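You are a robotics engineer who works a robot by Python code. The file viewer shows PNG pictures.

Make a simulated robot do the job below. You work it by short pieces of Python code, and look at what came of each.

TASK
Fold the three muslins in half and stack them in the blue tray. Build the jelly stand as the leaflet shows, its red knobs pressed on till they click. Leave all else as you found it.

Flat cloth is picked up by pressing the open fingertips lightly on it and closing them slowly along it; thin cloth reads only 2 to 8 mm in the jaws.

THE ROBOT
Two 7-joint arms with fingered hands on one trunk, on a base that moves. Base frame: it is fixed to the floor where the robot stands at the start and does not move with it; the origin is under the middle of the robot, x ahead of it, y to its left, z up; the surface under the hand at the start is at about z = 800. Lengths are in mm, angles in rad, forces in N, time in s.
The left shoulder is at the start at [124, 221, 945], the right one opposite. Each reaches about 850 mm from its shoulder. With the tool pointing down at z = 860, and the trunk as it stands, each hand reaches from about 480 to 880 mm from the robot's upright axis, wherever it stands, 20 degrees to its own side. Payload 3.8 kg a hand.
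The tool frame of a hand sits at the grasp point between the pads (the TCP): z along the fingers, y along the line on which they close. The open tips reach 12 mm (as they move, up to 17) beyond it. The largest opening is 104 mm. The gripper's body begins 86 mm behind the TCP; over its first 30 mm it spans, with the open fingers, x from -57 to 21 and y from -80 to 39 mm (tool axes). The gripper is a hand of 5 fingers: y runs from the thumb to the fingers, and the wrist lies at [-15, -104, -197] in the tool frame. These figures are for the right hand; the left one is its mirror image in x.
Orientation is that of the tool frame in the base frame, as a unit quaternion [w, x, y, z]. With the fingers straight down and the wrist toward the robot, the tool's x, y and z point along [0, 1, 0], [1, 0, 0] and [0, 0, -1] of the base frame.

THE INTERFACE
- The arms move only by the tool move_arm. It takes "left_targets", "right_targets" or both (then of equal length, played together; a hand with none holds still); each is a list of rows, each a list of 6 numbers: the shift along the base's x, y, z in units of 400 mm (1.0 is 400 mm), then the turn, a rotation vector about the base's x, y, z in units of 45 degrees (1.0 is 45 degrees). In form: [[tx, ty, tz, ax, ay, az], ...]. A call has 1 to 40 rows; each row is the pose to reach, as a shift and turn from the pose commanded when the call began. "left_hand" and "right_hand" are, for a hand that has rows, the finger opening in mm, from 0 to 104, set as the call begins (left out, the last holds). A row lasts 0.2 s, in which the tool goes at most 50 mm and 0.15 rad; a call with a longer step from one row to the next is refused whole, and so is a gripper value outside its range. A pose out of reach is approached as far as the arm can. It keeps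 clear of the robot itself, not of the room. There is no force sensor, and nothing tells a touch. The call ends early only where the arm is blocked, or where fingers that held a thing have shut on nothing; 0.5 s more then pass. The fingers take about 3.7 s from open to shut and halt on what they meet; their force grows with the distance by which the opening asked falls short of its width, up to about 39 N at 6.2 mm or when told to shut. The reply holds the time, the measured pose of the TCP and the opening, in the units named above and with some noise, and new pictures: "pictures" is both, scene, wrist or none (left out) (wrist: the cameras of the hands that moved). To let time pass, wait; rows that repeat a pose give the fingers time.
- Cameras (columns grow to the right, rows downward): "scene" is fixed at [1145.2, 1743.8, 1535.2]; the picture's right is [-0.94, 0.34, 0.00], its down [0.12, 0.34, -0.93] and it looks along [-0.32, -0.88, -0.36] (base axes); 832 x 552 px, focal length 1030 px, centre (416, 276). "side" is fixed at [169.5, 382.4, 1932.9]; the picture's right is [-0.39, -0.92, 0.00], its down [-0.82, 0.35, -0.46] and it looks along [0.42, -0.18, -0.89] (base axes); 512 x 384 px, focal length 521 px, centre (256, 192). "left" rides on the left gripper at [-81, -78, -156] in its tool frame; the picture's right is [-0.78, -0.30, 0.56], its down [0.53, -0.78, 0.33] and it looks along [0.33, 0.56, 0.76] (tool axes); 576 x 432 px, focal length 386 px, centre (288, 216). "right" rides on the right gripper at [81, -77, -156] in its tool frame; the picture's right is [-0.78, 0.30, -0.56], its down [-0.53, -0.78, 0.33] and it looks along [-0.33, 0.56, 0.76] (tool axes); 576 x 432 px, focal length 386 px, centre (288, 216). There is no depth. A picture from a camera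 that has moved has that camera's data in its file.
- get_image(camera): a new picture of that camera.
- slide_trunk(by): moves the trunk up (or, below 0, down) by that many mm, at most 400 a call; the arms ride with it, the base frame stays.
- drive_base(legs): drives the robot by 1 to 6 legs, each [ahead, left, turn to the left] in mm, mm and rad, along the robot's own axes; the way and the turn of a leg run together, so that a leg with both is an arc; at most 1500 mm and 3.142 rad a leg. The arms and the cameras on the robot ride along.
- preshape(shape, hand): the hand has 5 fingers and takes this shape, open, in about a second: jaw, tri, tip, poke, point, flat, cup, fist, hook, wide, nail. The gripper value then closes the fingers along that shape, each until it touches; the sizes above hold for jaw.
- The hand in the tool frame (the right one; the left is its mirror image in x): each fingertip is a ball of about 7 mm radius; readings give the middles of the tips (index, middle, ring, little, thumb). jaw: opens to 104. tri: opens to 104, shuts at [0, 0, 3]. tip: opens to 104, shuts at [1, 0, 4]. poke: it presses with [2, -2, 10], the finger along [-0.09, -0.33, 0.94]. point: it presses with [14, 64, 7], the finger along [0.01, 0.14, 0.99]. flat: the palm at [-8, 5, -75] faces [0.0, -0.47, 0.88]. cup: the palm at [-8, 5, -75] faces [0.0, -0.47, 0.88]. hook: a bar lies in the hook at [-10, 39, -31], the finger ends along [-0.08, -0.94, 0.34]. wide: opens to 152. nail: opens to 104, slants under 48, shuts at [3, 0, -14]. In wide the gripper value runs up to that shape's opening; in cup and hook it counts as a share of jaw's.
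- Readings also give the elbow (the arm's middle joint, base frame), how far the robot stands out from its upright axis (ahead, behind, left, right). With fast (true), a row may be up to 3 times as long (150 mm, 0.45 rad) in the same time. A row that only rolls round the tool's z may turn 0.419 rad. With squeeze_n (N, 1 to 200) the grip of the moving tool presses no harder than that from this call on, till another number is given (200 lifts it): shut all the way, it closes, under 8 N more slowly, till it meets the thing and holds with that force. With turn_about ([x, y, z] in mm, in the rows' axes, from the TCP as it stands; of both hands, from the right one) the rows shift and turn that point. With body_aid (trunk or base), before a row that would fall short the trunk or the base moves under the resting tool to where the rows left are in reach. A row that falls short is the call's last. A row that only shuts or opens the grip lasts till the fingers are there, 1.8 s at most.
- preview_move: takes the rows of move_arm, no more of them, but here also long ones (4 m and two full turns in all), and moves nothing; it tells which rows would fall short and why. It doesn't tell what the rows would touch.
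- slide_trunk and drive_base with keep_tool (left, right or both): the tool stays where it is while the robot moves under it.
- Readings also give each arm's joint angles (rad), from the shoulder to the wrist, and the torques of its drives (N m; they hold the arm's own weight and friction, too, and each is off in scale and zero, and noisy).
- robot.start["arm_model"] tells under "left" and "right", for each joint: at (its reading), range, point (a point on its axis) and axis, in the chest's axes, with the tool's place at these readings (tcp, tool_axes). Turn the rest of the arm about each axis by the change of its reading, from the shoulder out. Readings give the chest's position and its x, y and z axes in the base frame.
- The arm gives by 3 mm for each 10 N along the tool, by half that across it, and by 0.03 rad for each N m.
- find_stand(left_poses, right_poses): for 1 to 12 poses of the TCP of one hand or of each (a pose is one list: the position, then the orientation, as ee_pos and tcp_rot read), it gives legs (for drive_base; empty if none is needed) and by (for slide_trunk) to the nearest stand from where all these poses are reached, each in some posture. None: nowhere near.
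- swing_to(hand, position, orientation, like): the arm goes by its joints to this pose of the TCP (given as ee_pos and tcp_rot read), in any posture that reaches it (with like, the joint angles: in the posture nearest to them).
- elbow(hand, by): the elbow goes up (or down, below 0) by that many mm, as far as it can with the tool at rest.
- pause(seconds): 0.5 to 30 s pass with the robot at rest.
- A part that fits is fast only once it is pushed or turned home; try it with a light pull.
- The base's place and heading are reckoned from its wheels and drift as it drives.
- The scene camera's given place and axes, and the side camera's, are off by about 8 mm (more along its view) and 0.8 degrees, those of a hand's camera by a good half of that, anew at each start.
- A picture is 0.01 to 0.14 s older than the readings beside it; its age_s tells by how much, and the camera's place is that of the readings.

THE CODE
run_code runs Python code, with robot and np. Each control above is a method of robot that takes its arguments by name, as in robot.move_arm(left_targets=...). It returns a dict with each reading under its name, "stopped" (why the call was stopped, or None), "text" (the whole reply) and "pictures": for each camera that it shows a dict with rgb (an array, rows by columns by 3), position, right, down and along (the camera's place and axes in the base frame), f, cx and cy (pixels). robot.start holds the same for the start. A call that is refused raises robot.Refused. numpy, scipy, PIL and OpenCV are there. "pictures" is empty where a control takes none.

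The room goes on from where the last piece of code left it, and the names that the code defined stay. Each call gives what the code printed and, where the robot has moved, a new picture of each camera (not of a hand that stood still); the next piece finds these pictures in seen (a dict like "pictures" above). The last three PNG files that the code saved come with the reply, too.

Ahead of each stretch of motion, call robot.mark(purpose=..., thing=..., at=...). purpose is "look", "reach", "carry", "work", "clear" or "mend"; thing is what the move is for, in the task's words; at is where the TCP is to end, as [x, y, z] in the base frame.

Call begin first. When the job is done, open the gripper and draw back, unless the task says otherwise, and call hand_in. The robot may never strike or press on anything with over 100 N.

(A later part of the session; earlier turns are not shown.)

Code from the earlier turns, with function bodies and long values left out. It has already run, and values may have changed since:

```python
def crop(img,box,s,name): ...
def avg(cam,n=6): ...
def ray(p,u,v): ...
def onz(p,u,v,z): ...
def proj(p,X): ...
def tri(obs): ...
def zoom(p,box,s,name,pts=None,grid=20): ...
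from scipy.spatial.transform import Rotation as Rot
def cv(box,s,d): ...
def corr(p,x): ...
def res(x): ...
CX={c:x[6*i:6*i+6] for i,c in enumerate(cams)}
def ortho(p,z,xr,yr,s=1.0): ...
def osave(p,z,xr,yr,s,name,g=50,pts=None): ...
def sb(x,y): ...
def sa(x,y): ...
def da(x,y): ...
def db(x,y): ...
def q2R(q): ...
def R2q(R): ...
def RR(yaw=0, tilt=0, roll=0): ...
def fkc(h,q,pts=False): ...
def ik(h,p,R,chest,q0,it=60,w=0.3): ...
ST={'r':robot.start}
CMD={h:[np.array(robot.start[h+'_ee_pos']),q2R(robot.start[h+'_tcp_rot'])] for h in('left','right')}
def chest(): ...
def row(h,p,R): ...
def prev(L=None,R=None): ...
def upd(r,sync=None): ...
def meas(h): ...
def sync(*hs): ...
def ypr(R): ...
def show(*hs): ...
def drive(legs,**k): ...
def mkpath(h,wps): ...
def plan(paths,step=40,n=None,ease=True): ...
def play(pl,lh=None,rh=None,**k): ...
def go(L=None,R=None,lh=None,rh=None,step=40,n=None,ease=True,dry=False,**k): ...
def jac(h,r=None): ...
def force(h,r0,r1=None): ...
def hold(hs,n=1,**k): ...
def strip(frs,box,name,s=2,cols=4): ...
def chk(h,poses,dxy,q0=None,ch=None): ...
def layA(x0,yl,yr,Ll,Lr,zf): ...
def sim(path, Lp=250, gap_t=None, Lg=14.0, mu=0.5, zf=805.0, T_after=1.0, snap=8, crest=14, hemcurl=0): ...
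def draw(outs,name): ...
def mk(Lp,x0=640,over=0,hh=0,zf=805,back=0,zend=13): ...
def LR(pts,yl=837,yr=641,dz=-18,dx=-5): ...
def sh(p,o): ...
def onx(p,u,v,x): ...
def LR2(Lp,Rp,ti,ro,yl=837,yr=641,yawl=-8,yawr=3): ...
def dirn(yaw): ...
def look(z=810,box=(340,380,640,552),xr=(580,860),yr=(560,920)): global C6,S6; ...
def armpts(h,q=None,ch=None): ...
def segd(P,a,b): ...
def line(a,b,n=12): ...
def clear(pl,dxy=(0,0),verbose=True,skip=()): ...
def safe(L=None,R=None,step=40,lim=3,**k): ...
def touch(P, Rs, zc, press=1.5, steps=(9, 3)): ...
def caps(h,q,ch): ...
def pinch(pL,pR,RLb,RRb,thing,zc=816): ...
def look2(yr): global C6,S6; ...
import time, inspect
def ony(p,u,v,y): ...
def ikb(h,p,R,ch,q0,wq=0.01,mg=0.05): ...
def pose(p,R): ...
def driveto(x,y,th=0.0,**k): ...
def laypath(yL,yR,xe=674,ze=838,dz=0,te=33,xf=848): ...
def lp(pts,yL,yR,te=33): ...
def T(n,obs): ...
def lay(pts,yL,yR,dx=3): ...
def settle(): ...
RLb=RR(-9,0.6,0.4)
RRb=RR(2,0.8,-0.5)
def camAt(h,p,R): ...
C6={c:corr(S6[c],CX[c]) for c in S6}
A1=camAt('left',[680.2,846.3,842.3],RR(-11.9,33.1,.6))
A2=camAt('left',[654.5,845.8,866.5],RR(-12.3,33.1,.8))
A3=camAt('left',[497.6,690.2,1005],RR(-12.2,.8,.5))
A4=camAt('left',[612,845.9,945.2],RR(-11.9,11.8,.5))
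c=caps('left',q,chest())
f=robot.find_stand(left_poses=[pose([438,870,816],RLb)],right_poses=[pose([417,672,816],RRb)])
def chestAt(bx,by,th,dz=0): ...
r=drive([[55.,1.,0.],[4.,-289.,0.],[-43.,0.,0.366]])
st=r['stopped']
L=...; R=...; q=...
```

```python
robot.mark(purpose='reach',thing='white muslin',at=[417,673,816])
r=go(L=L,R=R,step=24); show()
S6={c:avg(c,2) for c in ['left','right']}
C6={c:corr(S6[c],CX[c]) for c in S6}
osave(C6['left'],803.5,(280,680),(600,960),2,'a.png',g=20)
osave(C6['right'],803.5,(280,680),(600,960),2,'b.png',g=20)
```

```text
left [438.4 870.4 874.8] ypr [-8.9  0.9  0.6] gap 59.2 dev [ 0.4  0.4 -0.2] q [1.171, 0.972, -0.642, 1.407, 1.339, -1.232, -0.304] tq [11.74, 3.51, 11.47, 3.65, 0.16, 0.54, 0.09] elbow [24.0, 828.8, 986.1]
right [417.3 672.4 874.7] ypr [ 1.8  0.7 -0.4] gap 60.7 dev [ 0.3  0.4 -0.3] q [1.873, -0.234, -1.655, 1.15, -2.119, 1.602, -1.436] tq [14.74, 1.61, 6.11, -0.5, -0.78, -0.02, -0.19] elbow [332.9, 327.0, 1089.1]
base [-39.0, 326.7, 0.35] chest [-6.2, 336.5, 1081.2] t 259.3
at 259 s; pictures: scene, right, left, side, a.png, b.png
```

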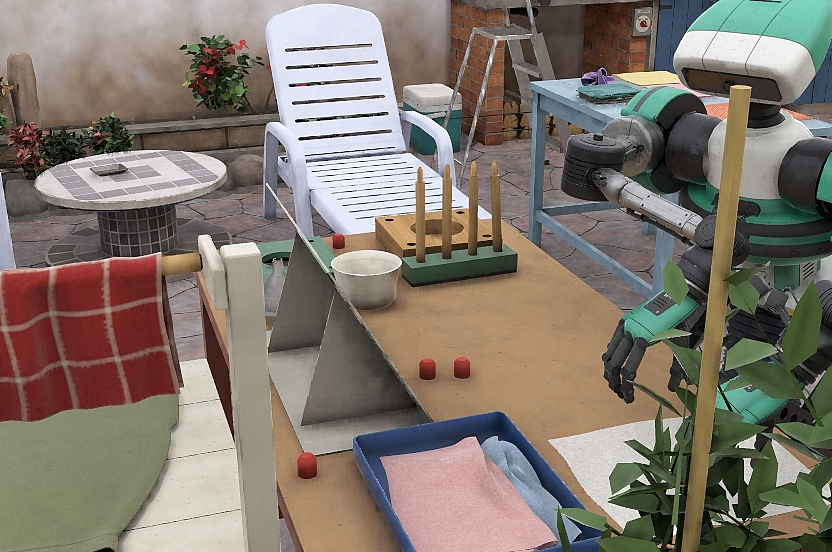

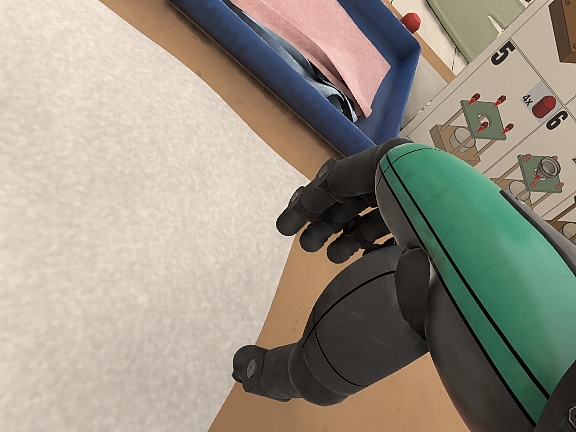

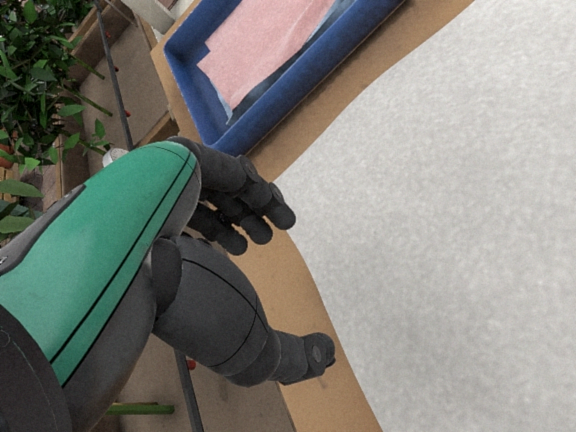

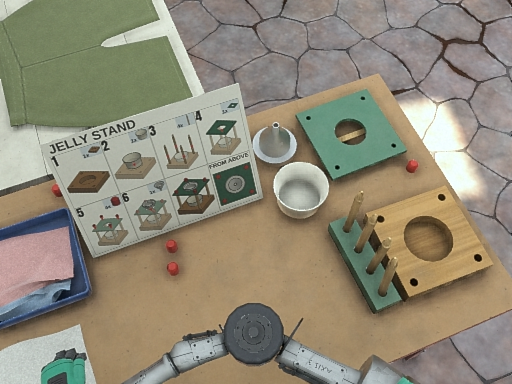

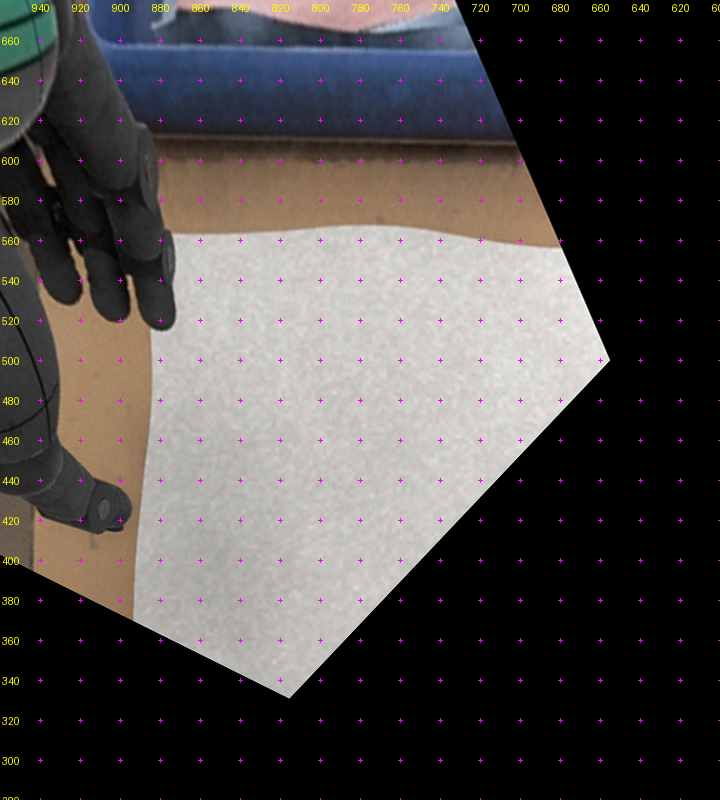

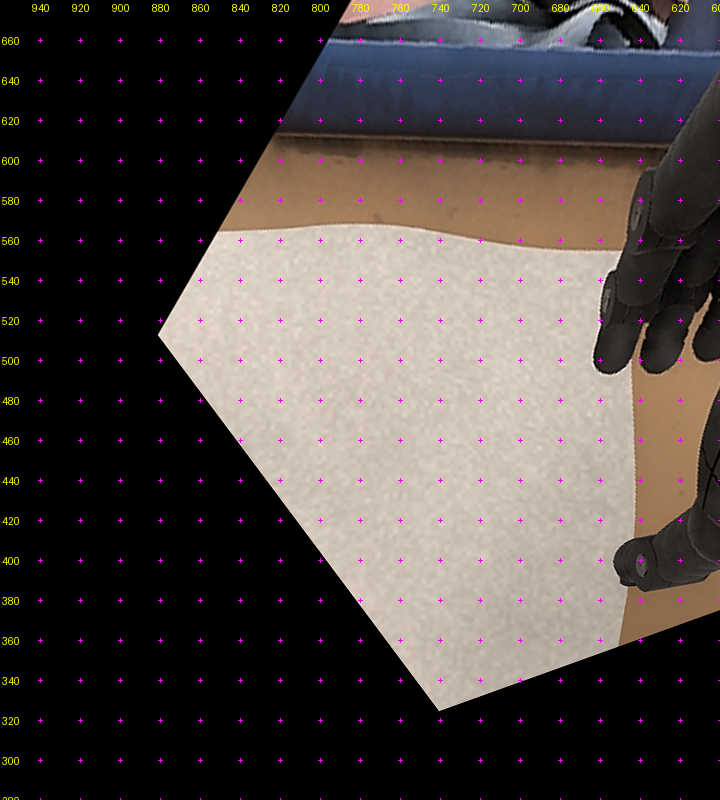

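```python
pL=np.array([433.,864.5]); pR=np.array([414.,669.])
c=clear({'left':[(np.r_[pL,816],RLb)],'right':[(np.r_[pR,816],RRb)]})
if c>=2:
    dv=touch({'left':pL,'right':pR},{'left':RLb,'right':RRb},816,press=1.7,steps=(40,20,8,3))
    print(ST['r']['left_fingertips'],ST['r']['right_fingertips']); show()
```

```text
clear {'LR': (8, 'cam', 'cam', 0)} ikerr {'left': np.float64(0.0), 'right': np.float64(0.0)} {'left': array([ 1.05,  0.98, -0.66,  1.43,  1.33, -1.11, -0.32]), 'right': array([ 1.79, -0.24, -1.75,  1.16, -2.16,  1.53, -1.37])}
touch z {'left': array([432.5, 864.4, 815.2]), 'right': array([413.5, 668.9, 816.2])} held up {'left': np.float64(0.9), 'right': np.float64(1.9)} F {'left': array([ 0.4, -0.5,  2. ]), 'right': array([ 2.6, -0.3,  3.2])}
[[-6.6, 37.2, 3.2], [10.9, 36.7, 4.1], [27.4, 37.8, 1.0], [43.0, 39.3, -12.9], [-0.6, -37.6, 2.9]] [[5.8, 37.3, 3.1], [-10.9, 36.4, 3.7], [-28.1, 37.5, 0.6], [-43.3, 40.0, -12.0], [0.0, -38.0, 2.8]]
left [432.5 864.4 815.2] ypr [-8.9  0.6  0.7] gap 59.2 dev [-0.1  0.3  0.7] q [1.045, 0.983, -0.656, 1.428, 1.323, -1.108, -0.314] tq [9.93, 4.26, 10.87, 3.38, 0.27, 0.41, -0.03] elbow [10.1, 825.0, 968.0]
right [413.5 668.9 816.2] ypr [ 1.8  0.5 -0.7] gap 60.9 dev [-0.2  0.3  1.6] q [1.696, -0.229, -1.635, 1.148, -2.295, 1.599, -1.424] tq [12.31, -0.33, 5.34, 0.39, -0.4, -0.12, -0.26] elbow [332.1, 326.1, 1040.9]
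base [-39.0, 326.7, 0.35] chest [-7.0, 335.8, 1081.4] t 261.3
at 261 s; pictures: scene, right, left, side
```

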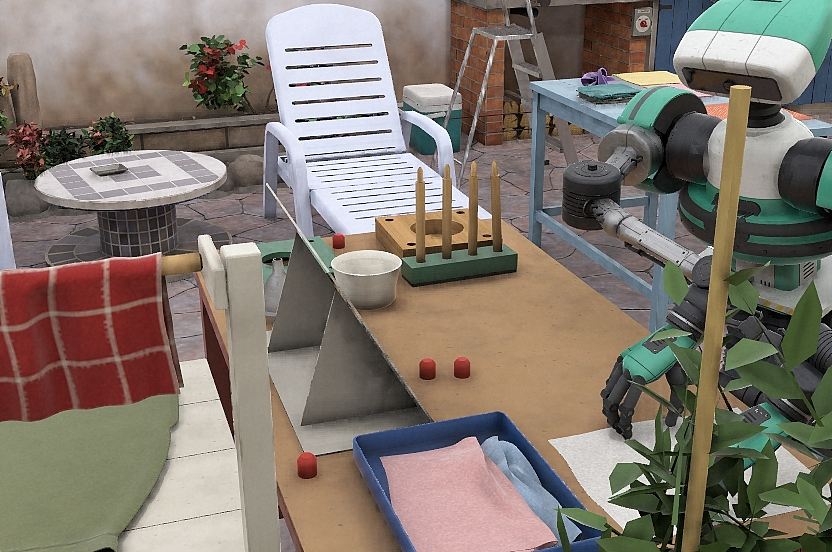

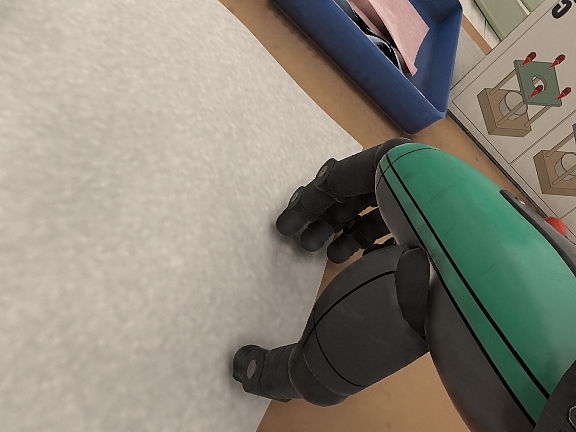

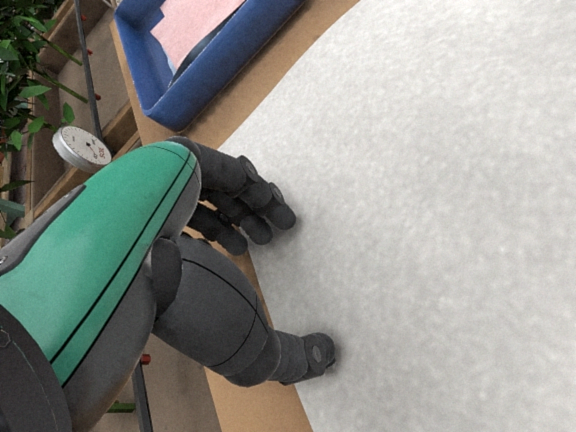

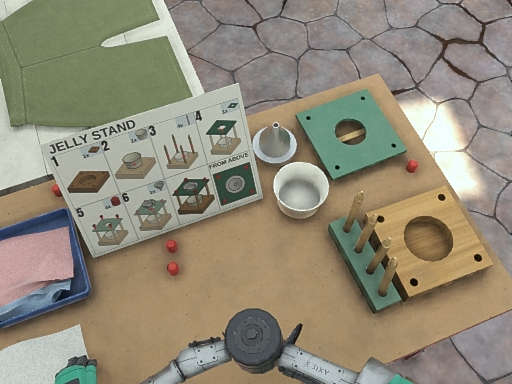

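```python
robot.mark(purpose='work',thing='white muslin',at=[*pR,816])
r=play({'left':[(CMD['left'][0]+[0,0,-1.1],CMD['left'][1])],'right':[(CMD['right'][0]+[0,0,-0.1],CMD['right'][1])]},lh=0,rh=0,squeeze_n=14)
print(r['left_fingertips'],r['right_fingertips']); show()
time.sleep(1)
S6={c:avg(c,2) for c in ['left','right']}
C6={c:corr(S6[c],CX[c]) for c in S6}
strip([S6['left'],S6['right']],(150,150,430,400),'a.png',s=2.7,cols=2)
osave(C6['left'],803.5,(300,620),(600,960),2,'b.png',g=20)
osave(C6['right'],803.5,(300,620),(600,960),2,'c.png',g=20)
```

```text
[[-5.9, 31.9, 3.7], [10.5, 30.0, 4.5], [26.3, 29.5, 0.6], [42.7, 31.6, -11.6], [0.1, -34.5, 2.8]] [[6.1, 29.6, 4.1], [-10.6, 30.9, 4.0], [-28.4, 28.5, 1.0], [-43.1, 30.9, -12.8], [-0.5, -36.0, 2.9]]
left [432.9 864.  815.4] ypr [-8.9  0.8  0.7] gap 50.4 dev [ 0.3 -0.1  2. ] q [1.045, 0.981, -0.658, 1.428, 1.321, -1.108, -0.314] tq [9.09, 4.32, 9.71, 2.96, 0.1, 0.15, -0.03] elbow [10.1, 825.0, 968.0]
right [412.8 668.9 816.6] ypr [ 1.8  0.5 -0.7] gap 50.8 dev [-0.9  0.3  2.1] q [1.695, -0.229, -1.635, 1.148, -2.295, 1.597, -1.424] tq [12.72, -0.59, 5.21, 0.04, -0.52, 0.17, -0.18] elbow [332.1, 326.1, 1040.9]
base [-39.0, 326.7, 0.35] chest [-7.4, 335.5, 1081.5] t 262.0
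at 262 s; pictures: scene, right, left, side, a.png, b.png, c.png
```

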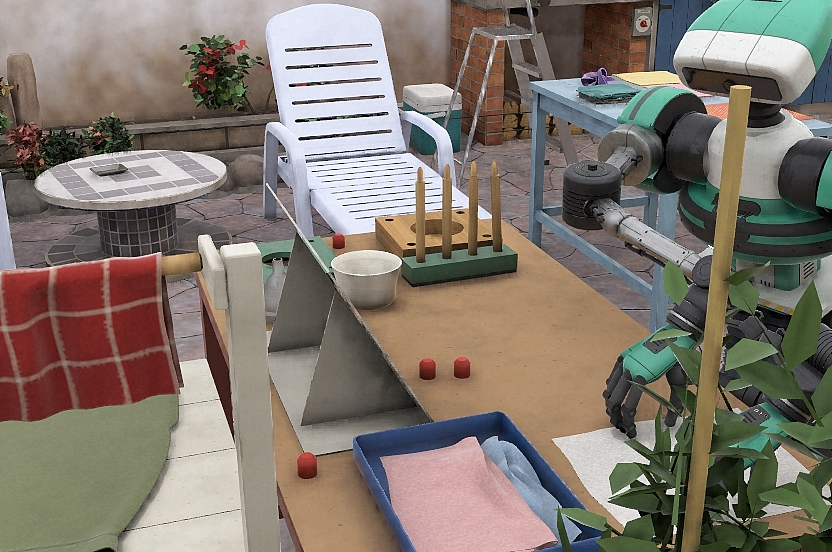

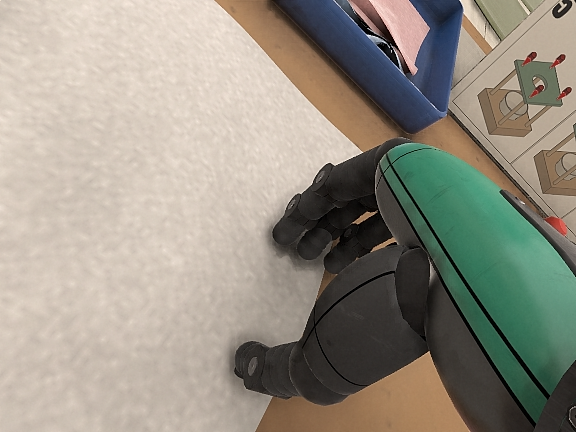

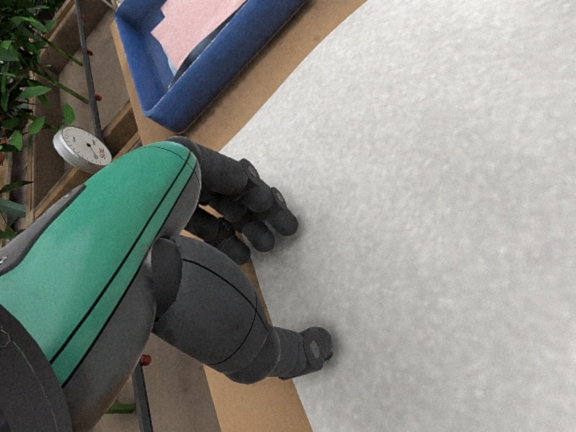

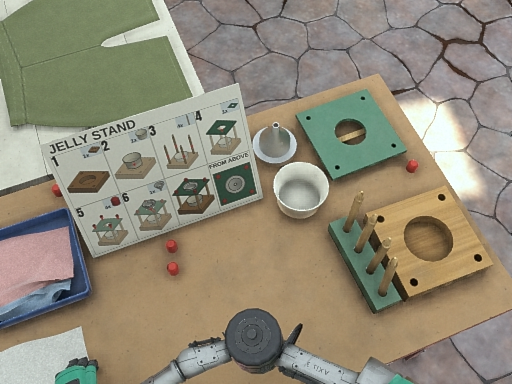

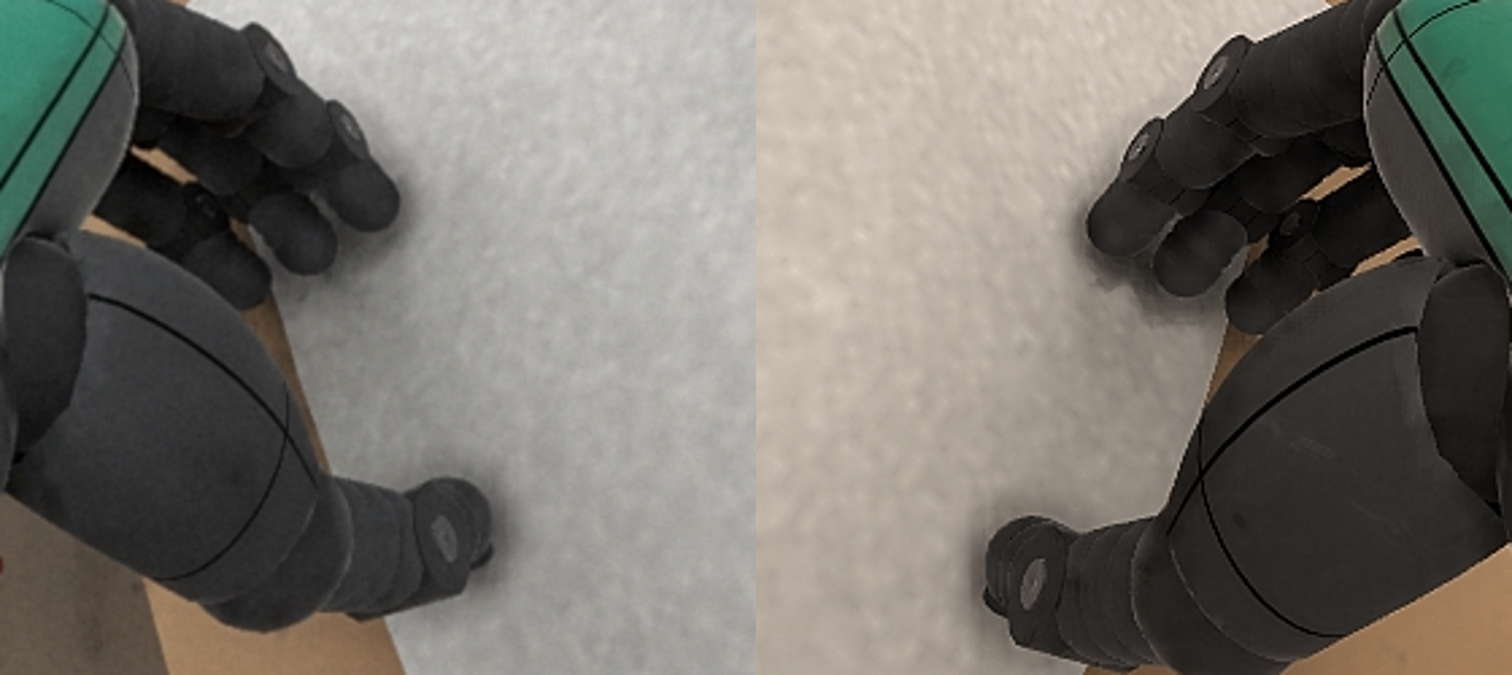

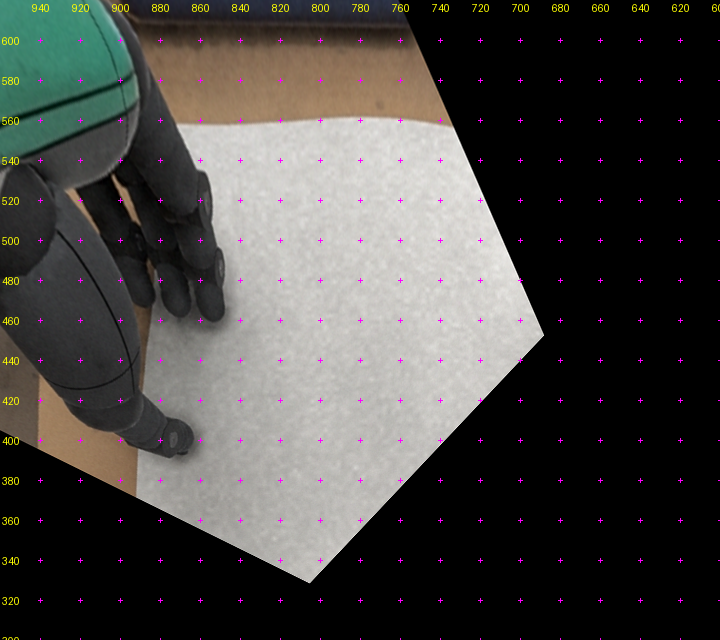

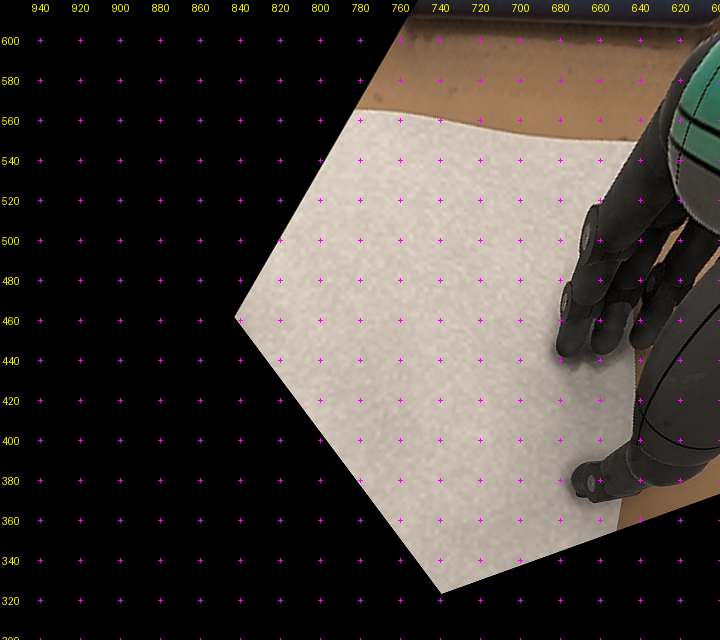

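```python
r=hold(['left','right'],1,lh=0,rh=0,squeeze_n=14)
print(r['left_fingertips'],r['right_fingertips']); show()
time.sleep(1)
S6={c:avg(c,2) for c in ['left','right']}
C6={c:corr(S6[c],CX[c]) for c in S6}
strip([S6['left'],S6['right']],(150,150,430,400),'a.png',s=2.7,cols=2)
osave(C6['left'],803.5,(300,620),(600,960),2,'b.png',g=20)
osave(C6['right'],803.5,(300,620),(600,960),2,'c.png',g=20)
```

```text
[[-6.1, 24.1, 3.7], [10.9, 17.5, 3.2], [27.1, 18.5, 0.3], [43.3, 21.4, -11.9], [0.2, -27.9, 1.9]] [[6.1, 14.3, 3.8], [-11.2, 22.2, 4.8], [-28.3, 14.8, 1.1], [-43.4, 19.2, -12.0], [0.1, -30.2, 3.3]]
left [433.2 863.8 815.7] ypr [-8.9  0.8  0.7] gap 31.9 dev [ 0.6 -0.3  2.3] q [1.045, 0.981, -0.656, 1.428, 1.321, -1.108, -0.312] tq [9.6, 3.89, 8.65, 2.81, -0.08, 0.39, 0.01] elbow [10.1, 825.0, 968.0]
right [413.9 668.7 817.1] ypr [ 1.8  0.7 -0.6] gap 29.6 dev [0.2 0.1 2.6] q [1.696, -0.229, -1.635, 1.148, -2.299, 1.597, -1.424] tq [11.91, -0.46, 5.02, 0.82, 0.01, 0.06, -0.2] elbow [332.1, 326.1, 1040.9]
base [-38.9, 326.7, 0.35] chest [-7.1, 335.4, 1081.5] t 262.8
at 265 s; pictures: scene, right, left, side, a.png, b.png, c.png
```

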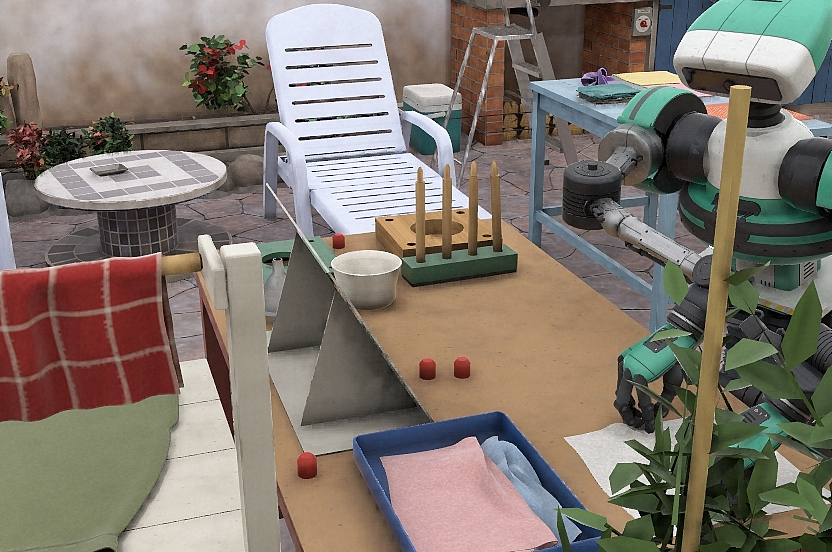

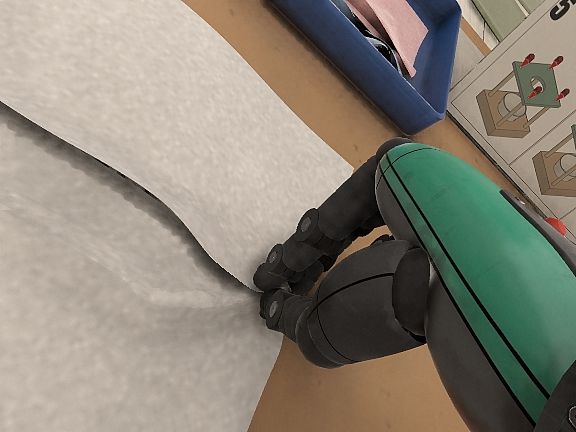

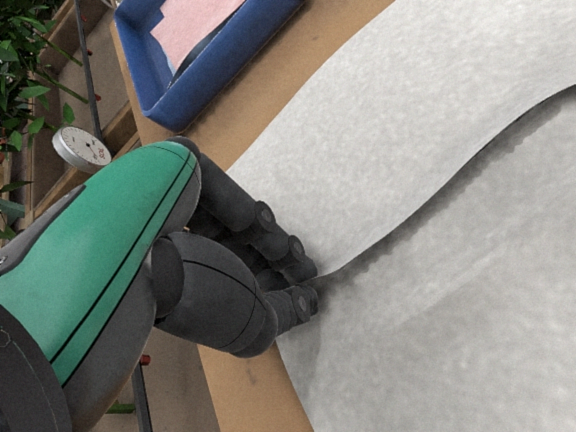

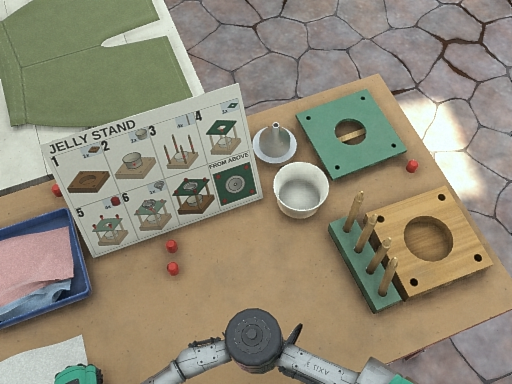

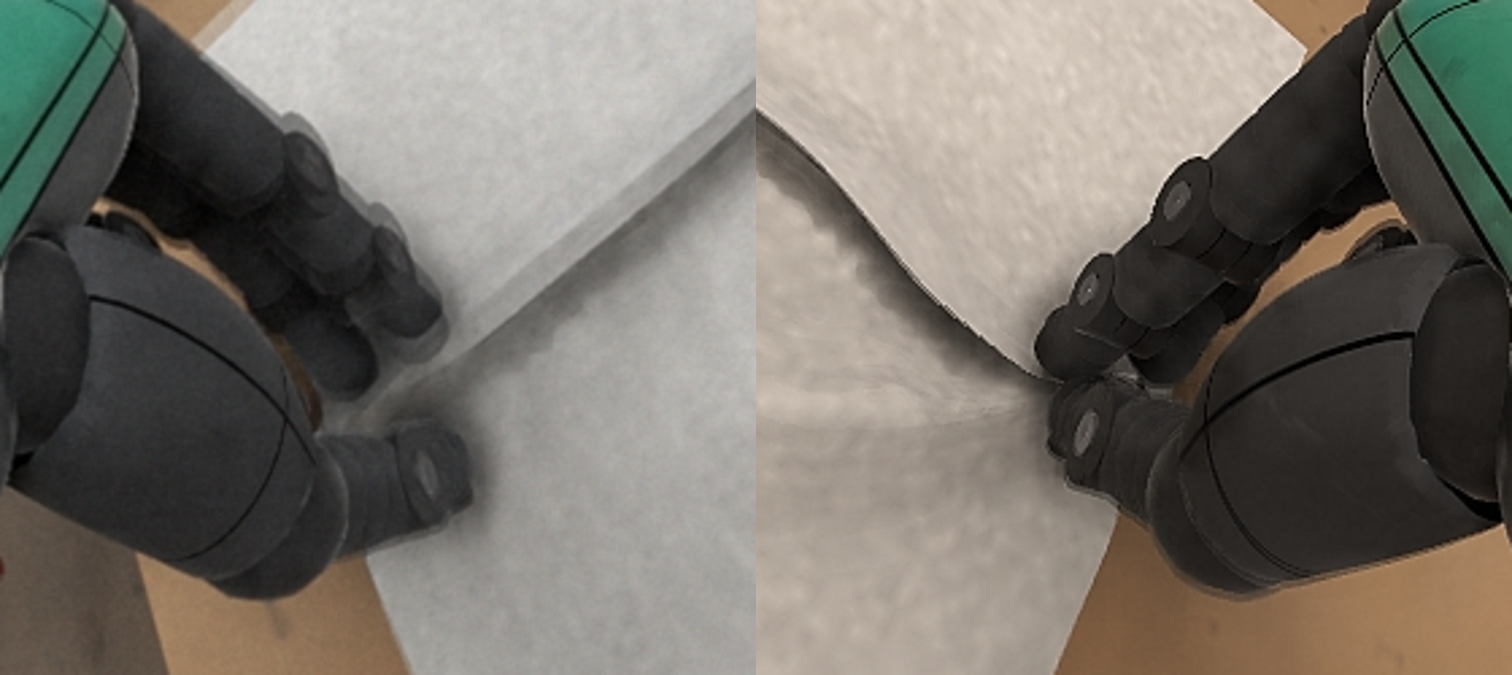

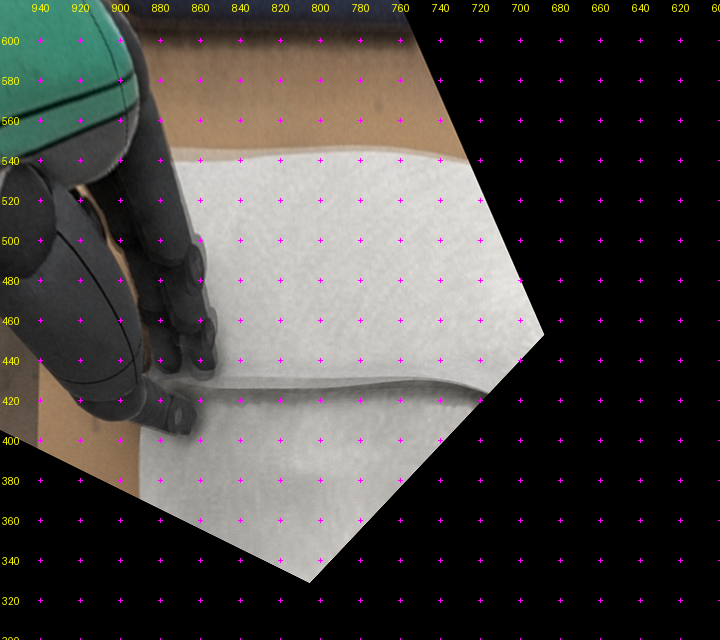

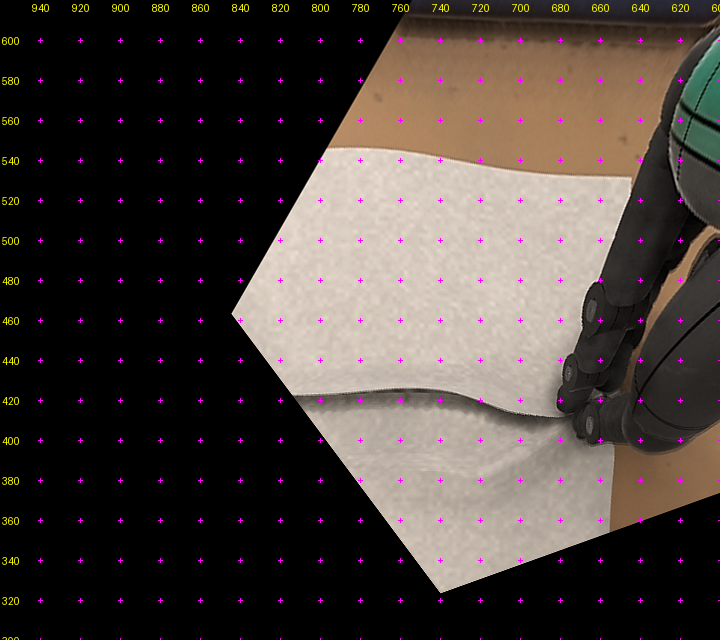

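```python
robot.mark(purpose='carry',thing='white muslin',at=[670,650,850])
pl0=CMD['left'][0].copy(); pr0=CMD['right'][0].copy()
L=[(pl0+[0,0,25],RR(-9,0.8,.3)),(pl0+[-3,-2,110],RR(-8,2,.3)),(np.array([432,835,985.]),RR(-3,4,.3)),(np.array([443,750,1018.]),RR(9,8,.3))]
R=[(pr0+[0,0,25],RR(2.5,.8,-.3)),(pr0+[4,-2,110],RR(5,2,-.3)),(np.array([446,639,985.]),RR(12,4,-.3)),(np.array([506,564,1018.]),RR(25,8,-.3))]
print([round(np.linalg.norm(a[0]-b[0]),1) for a,b in zip(L,R)],np.linalg.norm(pl0-pr0))
if safe(L=L,R=R,step=24):
    r=go(L=L,R=R,step=24,squeeze_n=11)
    print(r['left_fingertips'],r['right_fingertips']); show()
time.sleep(1.5)
S6={c:avg(c,2) for c in ['left','right','scene']}
C6={c:corr(S6[c],CX[c]) for c in S6}
zoom(S6['scene'],(520,240,740,480),4.5,'a.png')
```

```text
[np.float64(196.4), np.float64(195.9), np.float64(196.5), np.float64(196.4)] 196.41453612194795
clear {'LR': (8, 'cam', 'cam', 0)} ikerr {'left': np.float64(0.0), 'right': np.float64(0.0)} {'left': array([ 1.42,  0.95, -0.72,  1.84,  1.08, -1.46,  0.48]), 'right': array([ 2.14,  0.34, -1.6 ,  1.6 , -1.98,  1.36, -1.9 ])}
[[-5.5, 0.8, 3.3], [10.6, -1.5, 4.0], [27.7, 0.1, 0.0], [42.5, 2.3, -11.8], [-1.7, -13.3, 3.1]] [[5.8, -0.2, 3.5], [-11.9, 3.8, 2.6], [-27.7, 2.8, 0.2], [-42.4, 5.8, -11.9], [-2.8, -6.3, 2.1]]
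left [ 443.3  749.7 1017.9] ypr [9.  8.  0.2] gap 0.0 dev [ 0.3 -0.3 -0.1] q [1.388, 0.922, -0.668, 1.845, 1.052, -1.484, 0.469] tq [11.38, 1.71, 11.48, 1.32, -0.37, 0.58, -0.03] elbow [50.9, 828.0, 1016.1]
right [ 506.1  563.3 1017.9] ypr [24.7  7.8 -0.2] gap 0.0 dev [ 0.1 -0.7 -0.1] q [2.051, 0.34, -1.496, 1.607, -2.058, 1.431, -1.934] tq [15.23, 1.22, 8.07, -1.42, -0.65, -0.32, -0.21] elbow [389.0, 171.1, 1145.2]
base [-39.0, 326.7, 0.35] chest [-6.5, 336.3, 1081.3] t 268.3
at 269 s; pictures: scene, right, left, side, a.png
```

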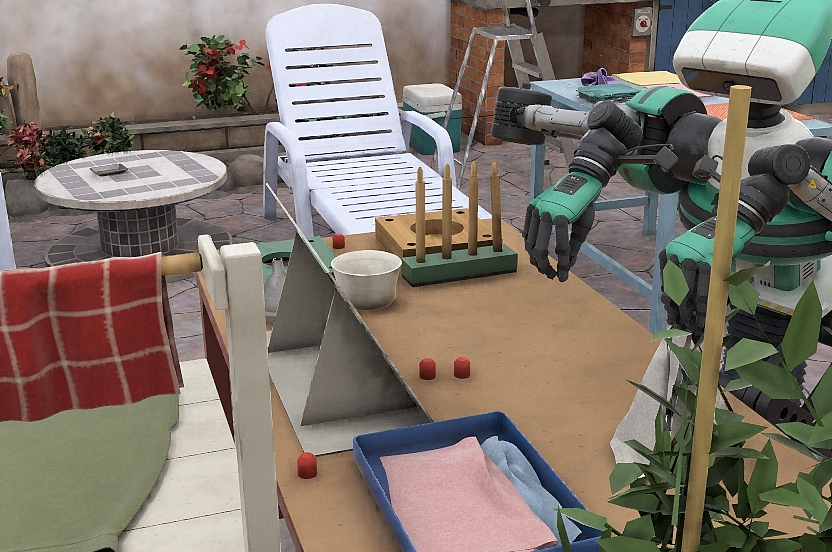

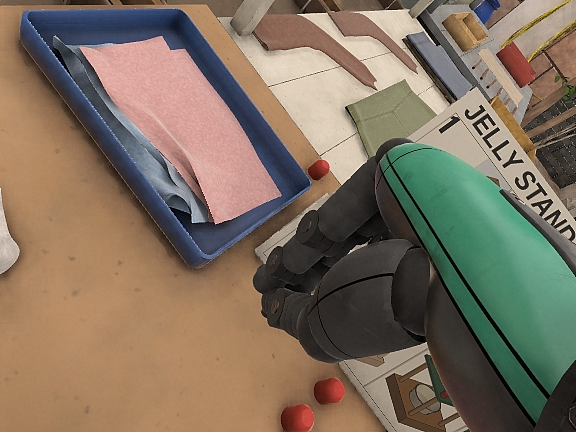

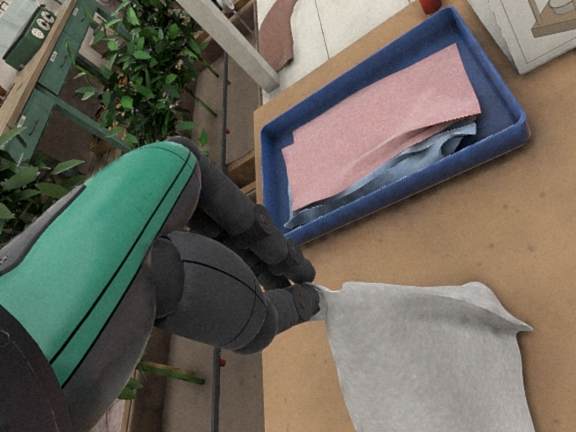

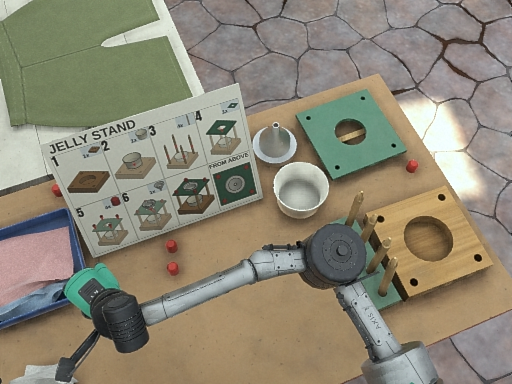

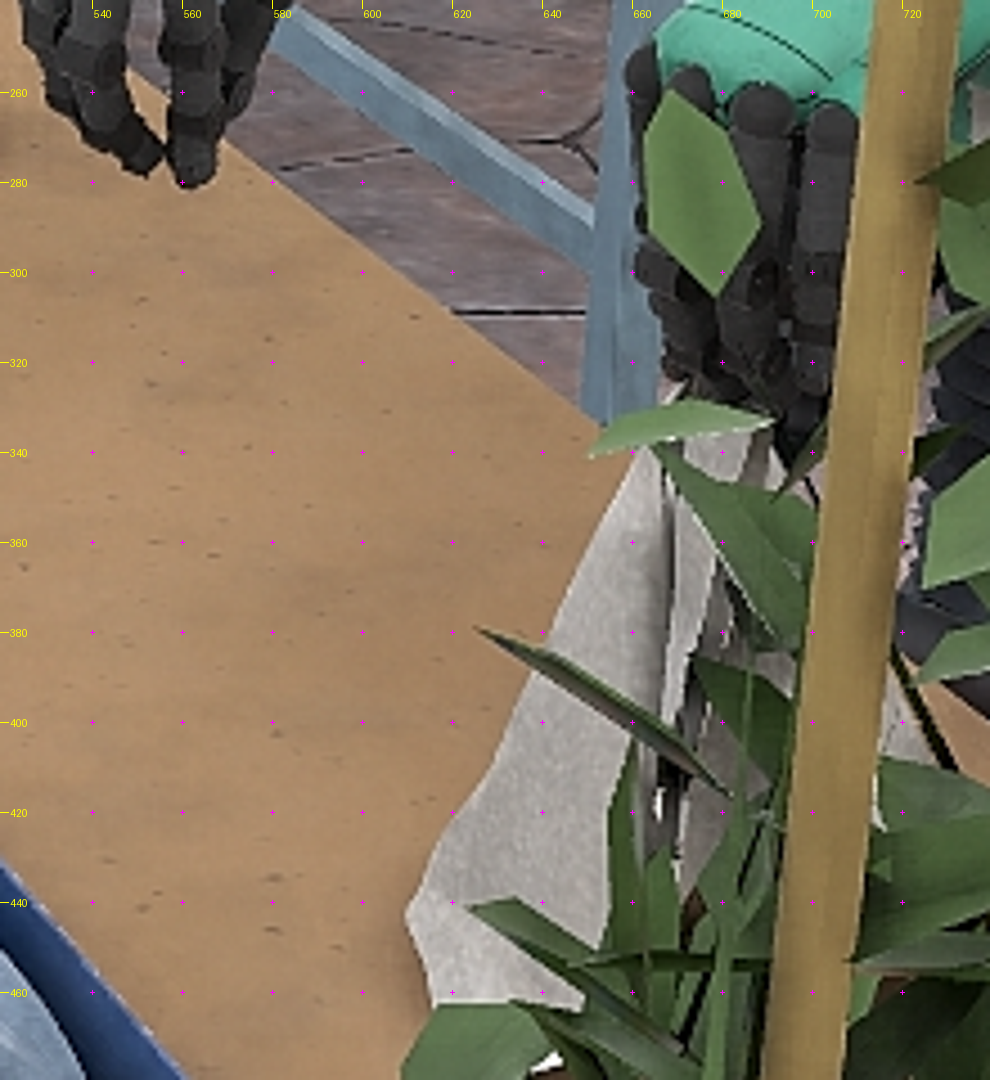

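```python
S6={c:avg(c,3) for c in ['left','right','scene','side']}
C6={c:corr(S6[c],CX[c]) for c in S6}
osave(C6['left'],803.5,(260,640),(560,940),2.2,'a.png',g=20)
zoom(S6['left'],(260,240,576,432),3.5,'b.png')
osave(C6['scene'],798,(240,640),(560,940),2.2,'c.png',g=20)
print(C6['left']['position'])
```

```text
[ 355.13203057  653.65427194 1159.97830621]
at 269 s; pictures: a.png, b.png, c.png
```

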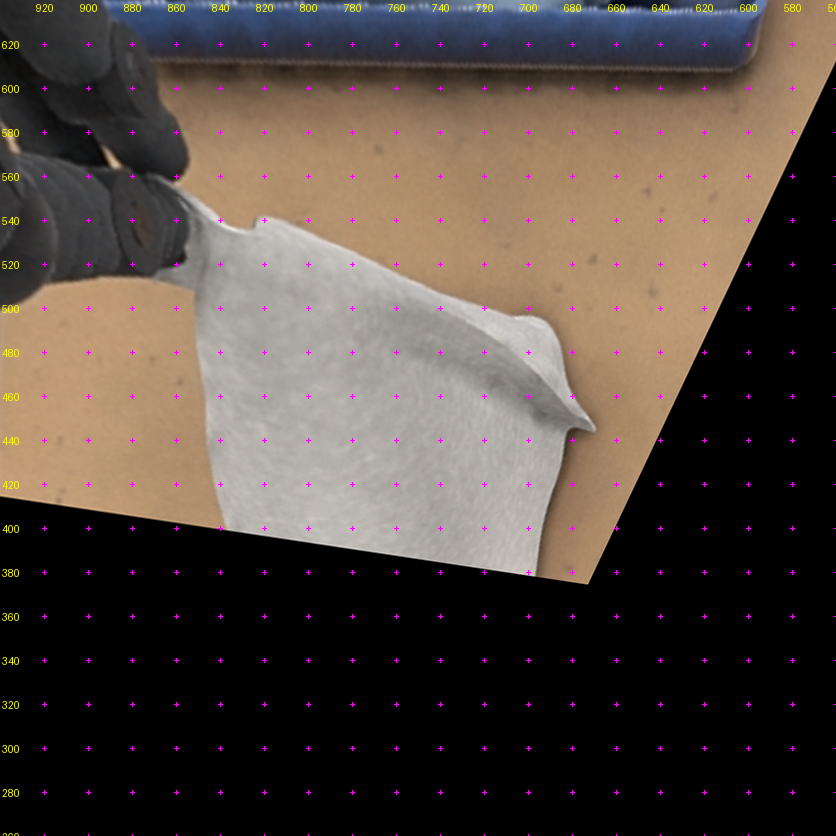

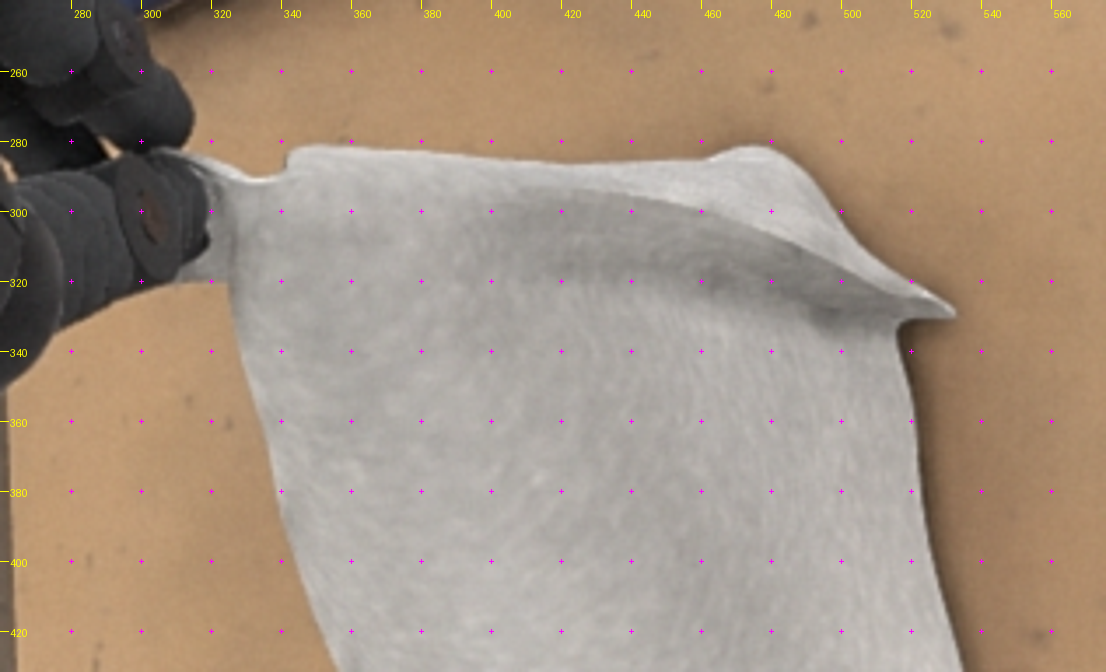

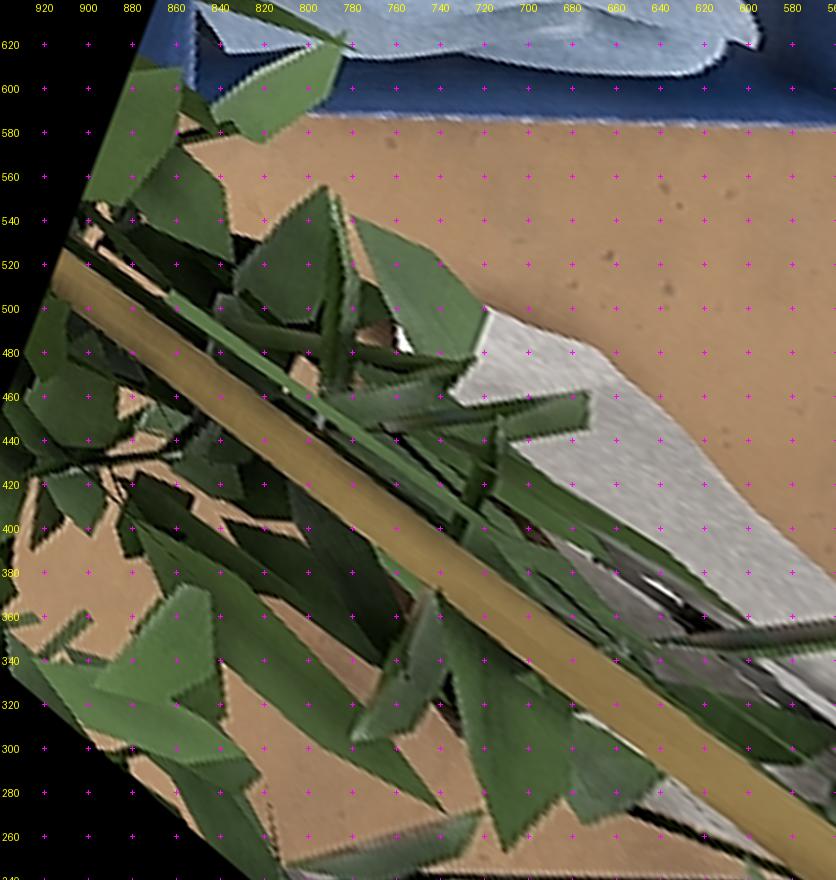

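```python
robot.mark(purpose='mend',thing='white muslin',at=[442,680,820])
L=[(np.array([440,815,975.]),RR(-1,4,.3)),(np.array([437,878,895.]),RR(-9,1,.3))]
R=[(np.array([470,610,965.]),RR(13,4,-.3)),(np.array([440,672,895.]),RR(2,.8,-.5))]
if safe(L=L,R=R,step=22):
    r=go(L=L,R=R,step=22,rh=46); show()
time.sleep(1)
S6={c:avg(c,2) for c in ['left','right','scene']}
C6={c:corr(S6[c],CX[c]) for c in S6}
osave(C6['left'],803.5,(280,620),(600,960),2.2,'a.png',g=20)
osave(C6['right'],803.5,(280,620),(600,960),2.2,'b.png',g=20)
zoom(S6['scene'],(540,340,760,552),4.5,'c.png')
```

```text
clear {'LR': (19, 'cam', 'cam', 9)} ikerr {'left': np.float64(0.0), 'right': np.float64(0.0)} {'left': array([ 1.24,  0.99, -0.68,  1.38,  1.38, -1.26, -0.32]), 'right': array([ 1.98, -0.24, -1.73,  1.09, -1.99,  1.53, -1.48])}
left [437.6 877.7 894.2] ypr [-9.1  1.1  0.1] gap 0.0 dev [ 0.6 -0.3 -0.8] q [1.227, 0.976, -0.654, 1.375, 1.368, -1.265, -0.323] tq [11.48, 3.75, 11.55, 3.68, 0.19, 0.49, 0.09] elbow [27.1, 829.9, 994.0]
right [440.3 672.4 895. ] ypr [ 2.   1.  -0.6] gap 46.2 dev [0.3 0.4 0. ] q [1.902, -0.229, -1.635, 1.087, -2.107, 1.587, -1.513] tq [14.81, 1.95, 5.99, -0.53, -0.79, -0.03, -0.18] elbow [333.0, 326.1, 1097.9]
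base [-39.0, 326.7, 0.35] chest [-6.3, 336.7, 1081.1] t 271.7
at 272 s; pictures: scene, right, left, side, a.png, b.png, c.png
```

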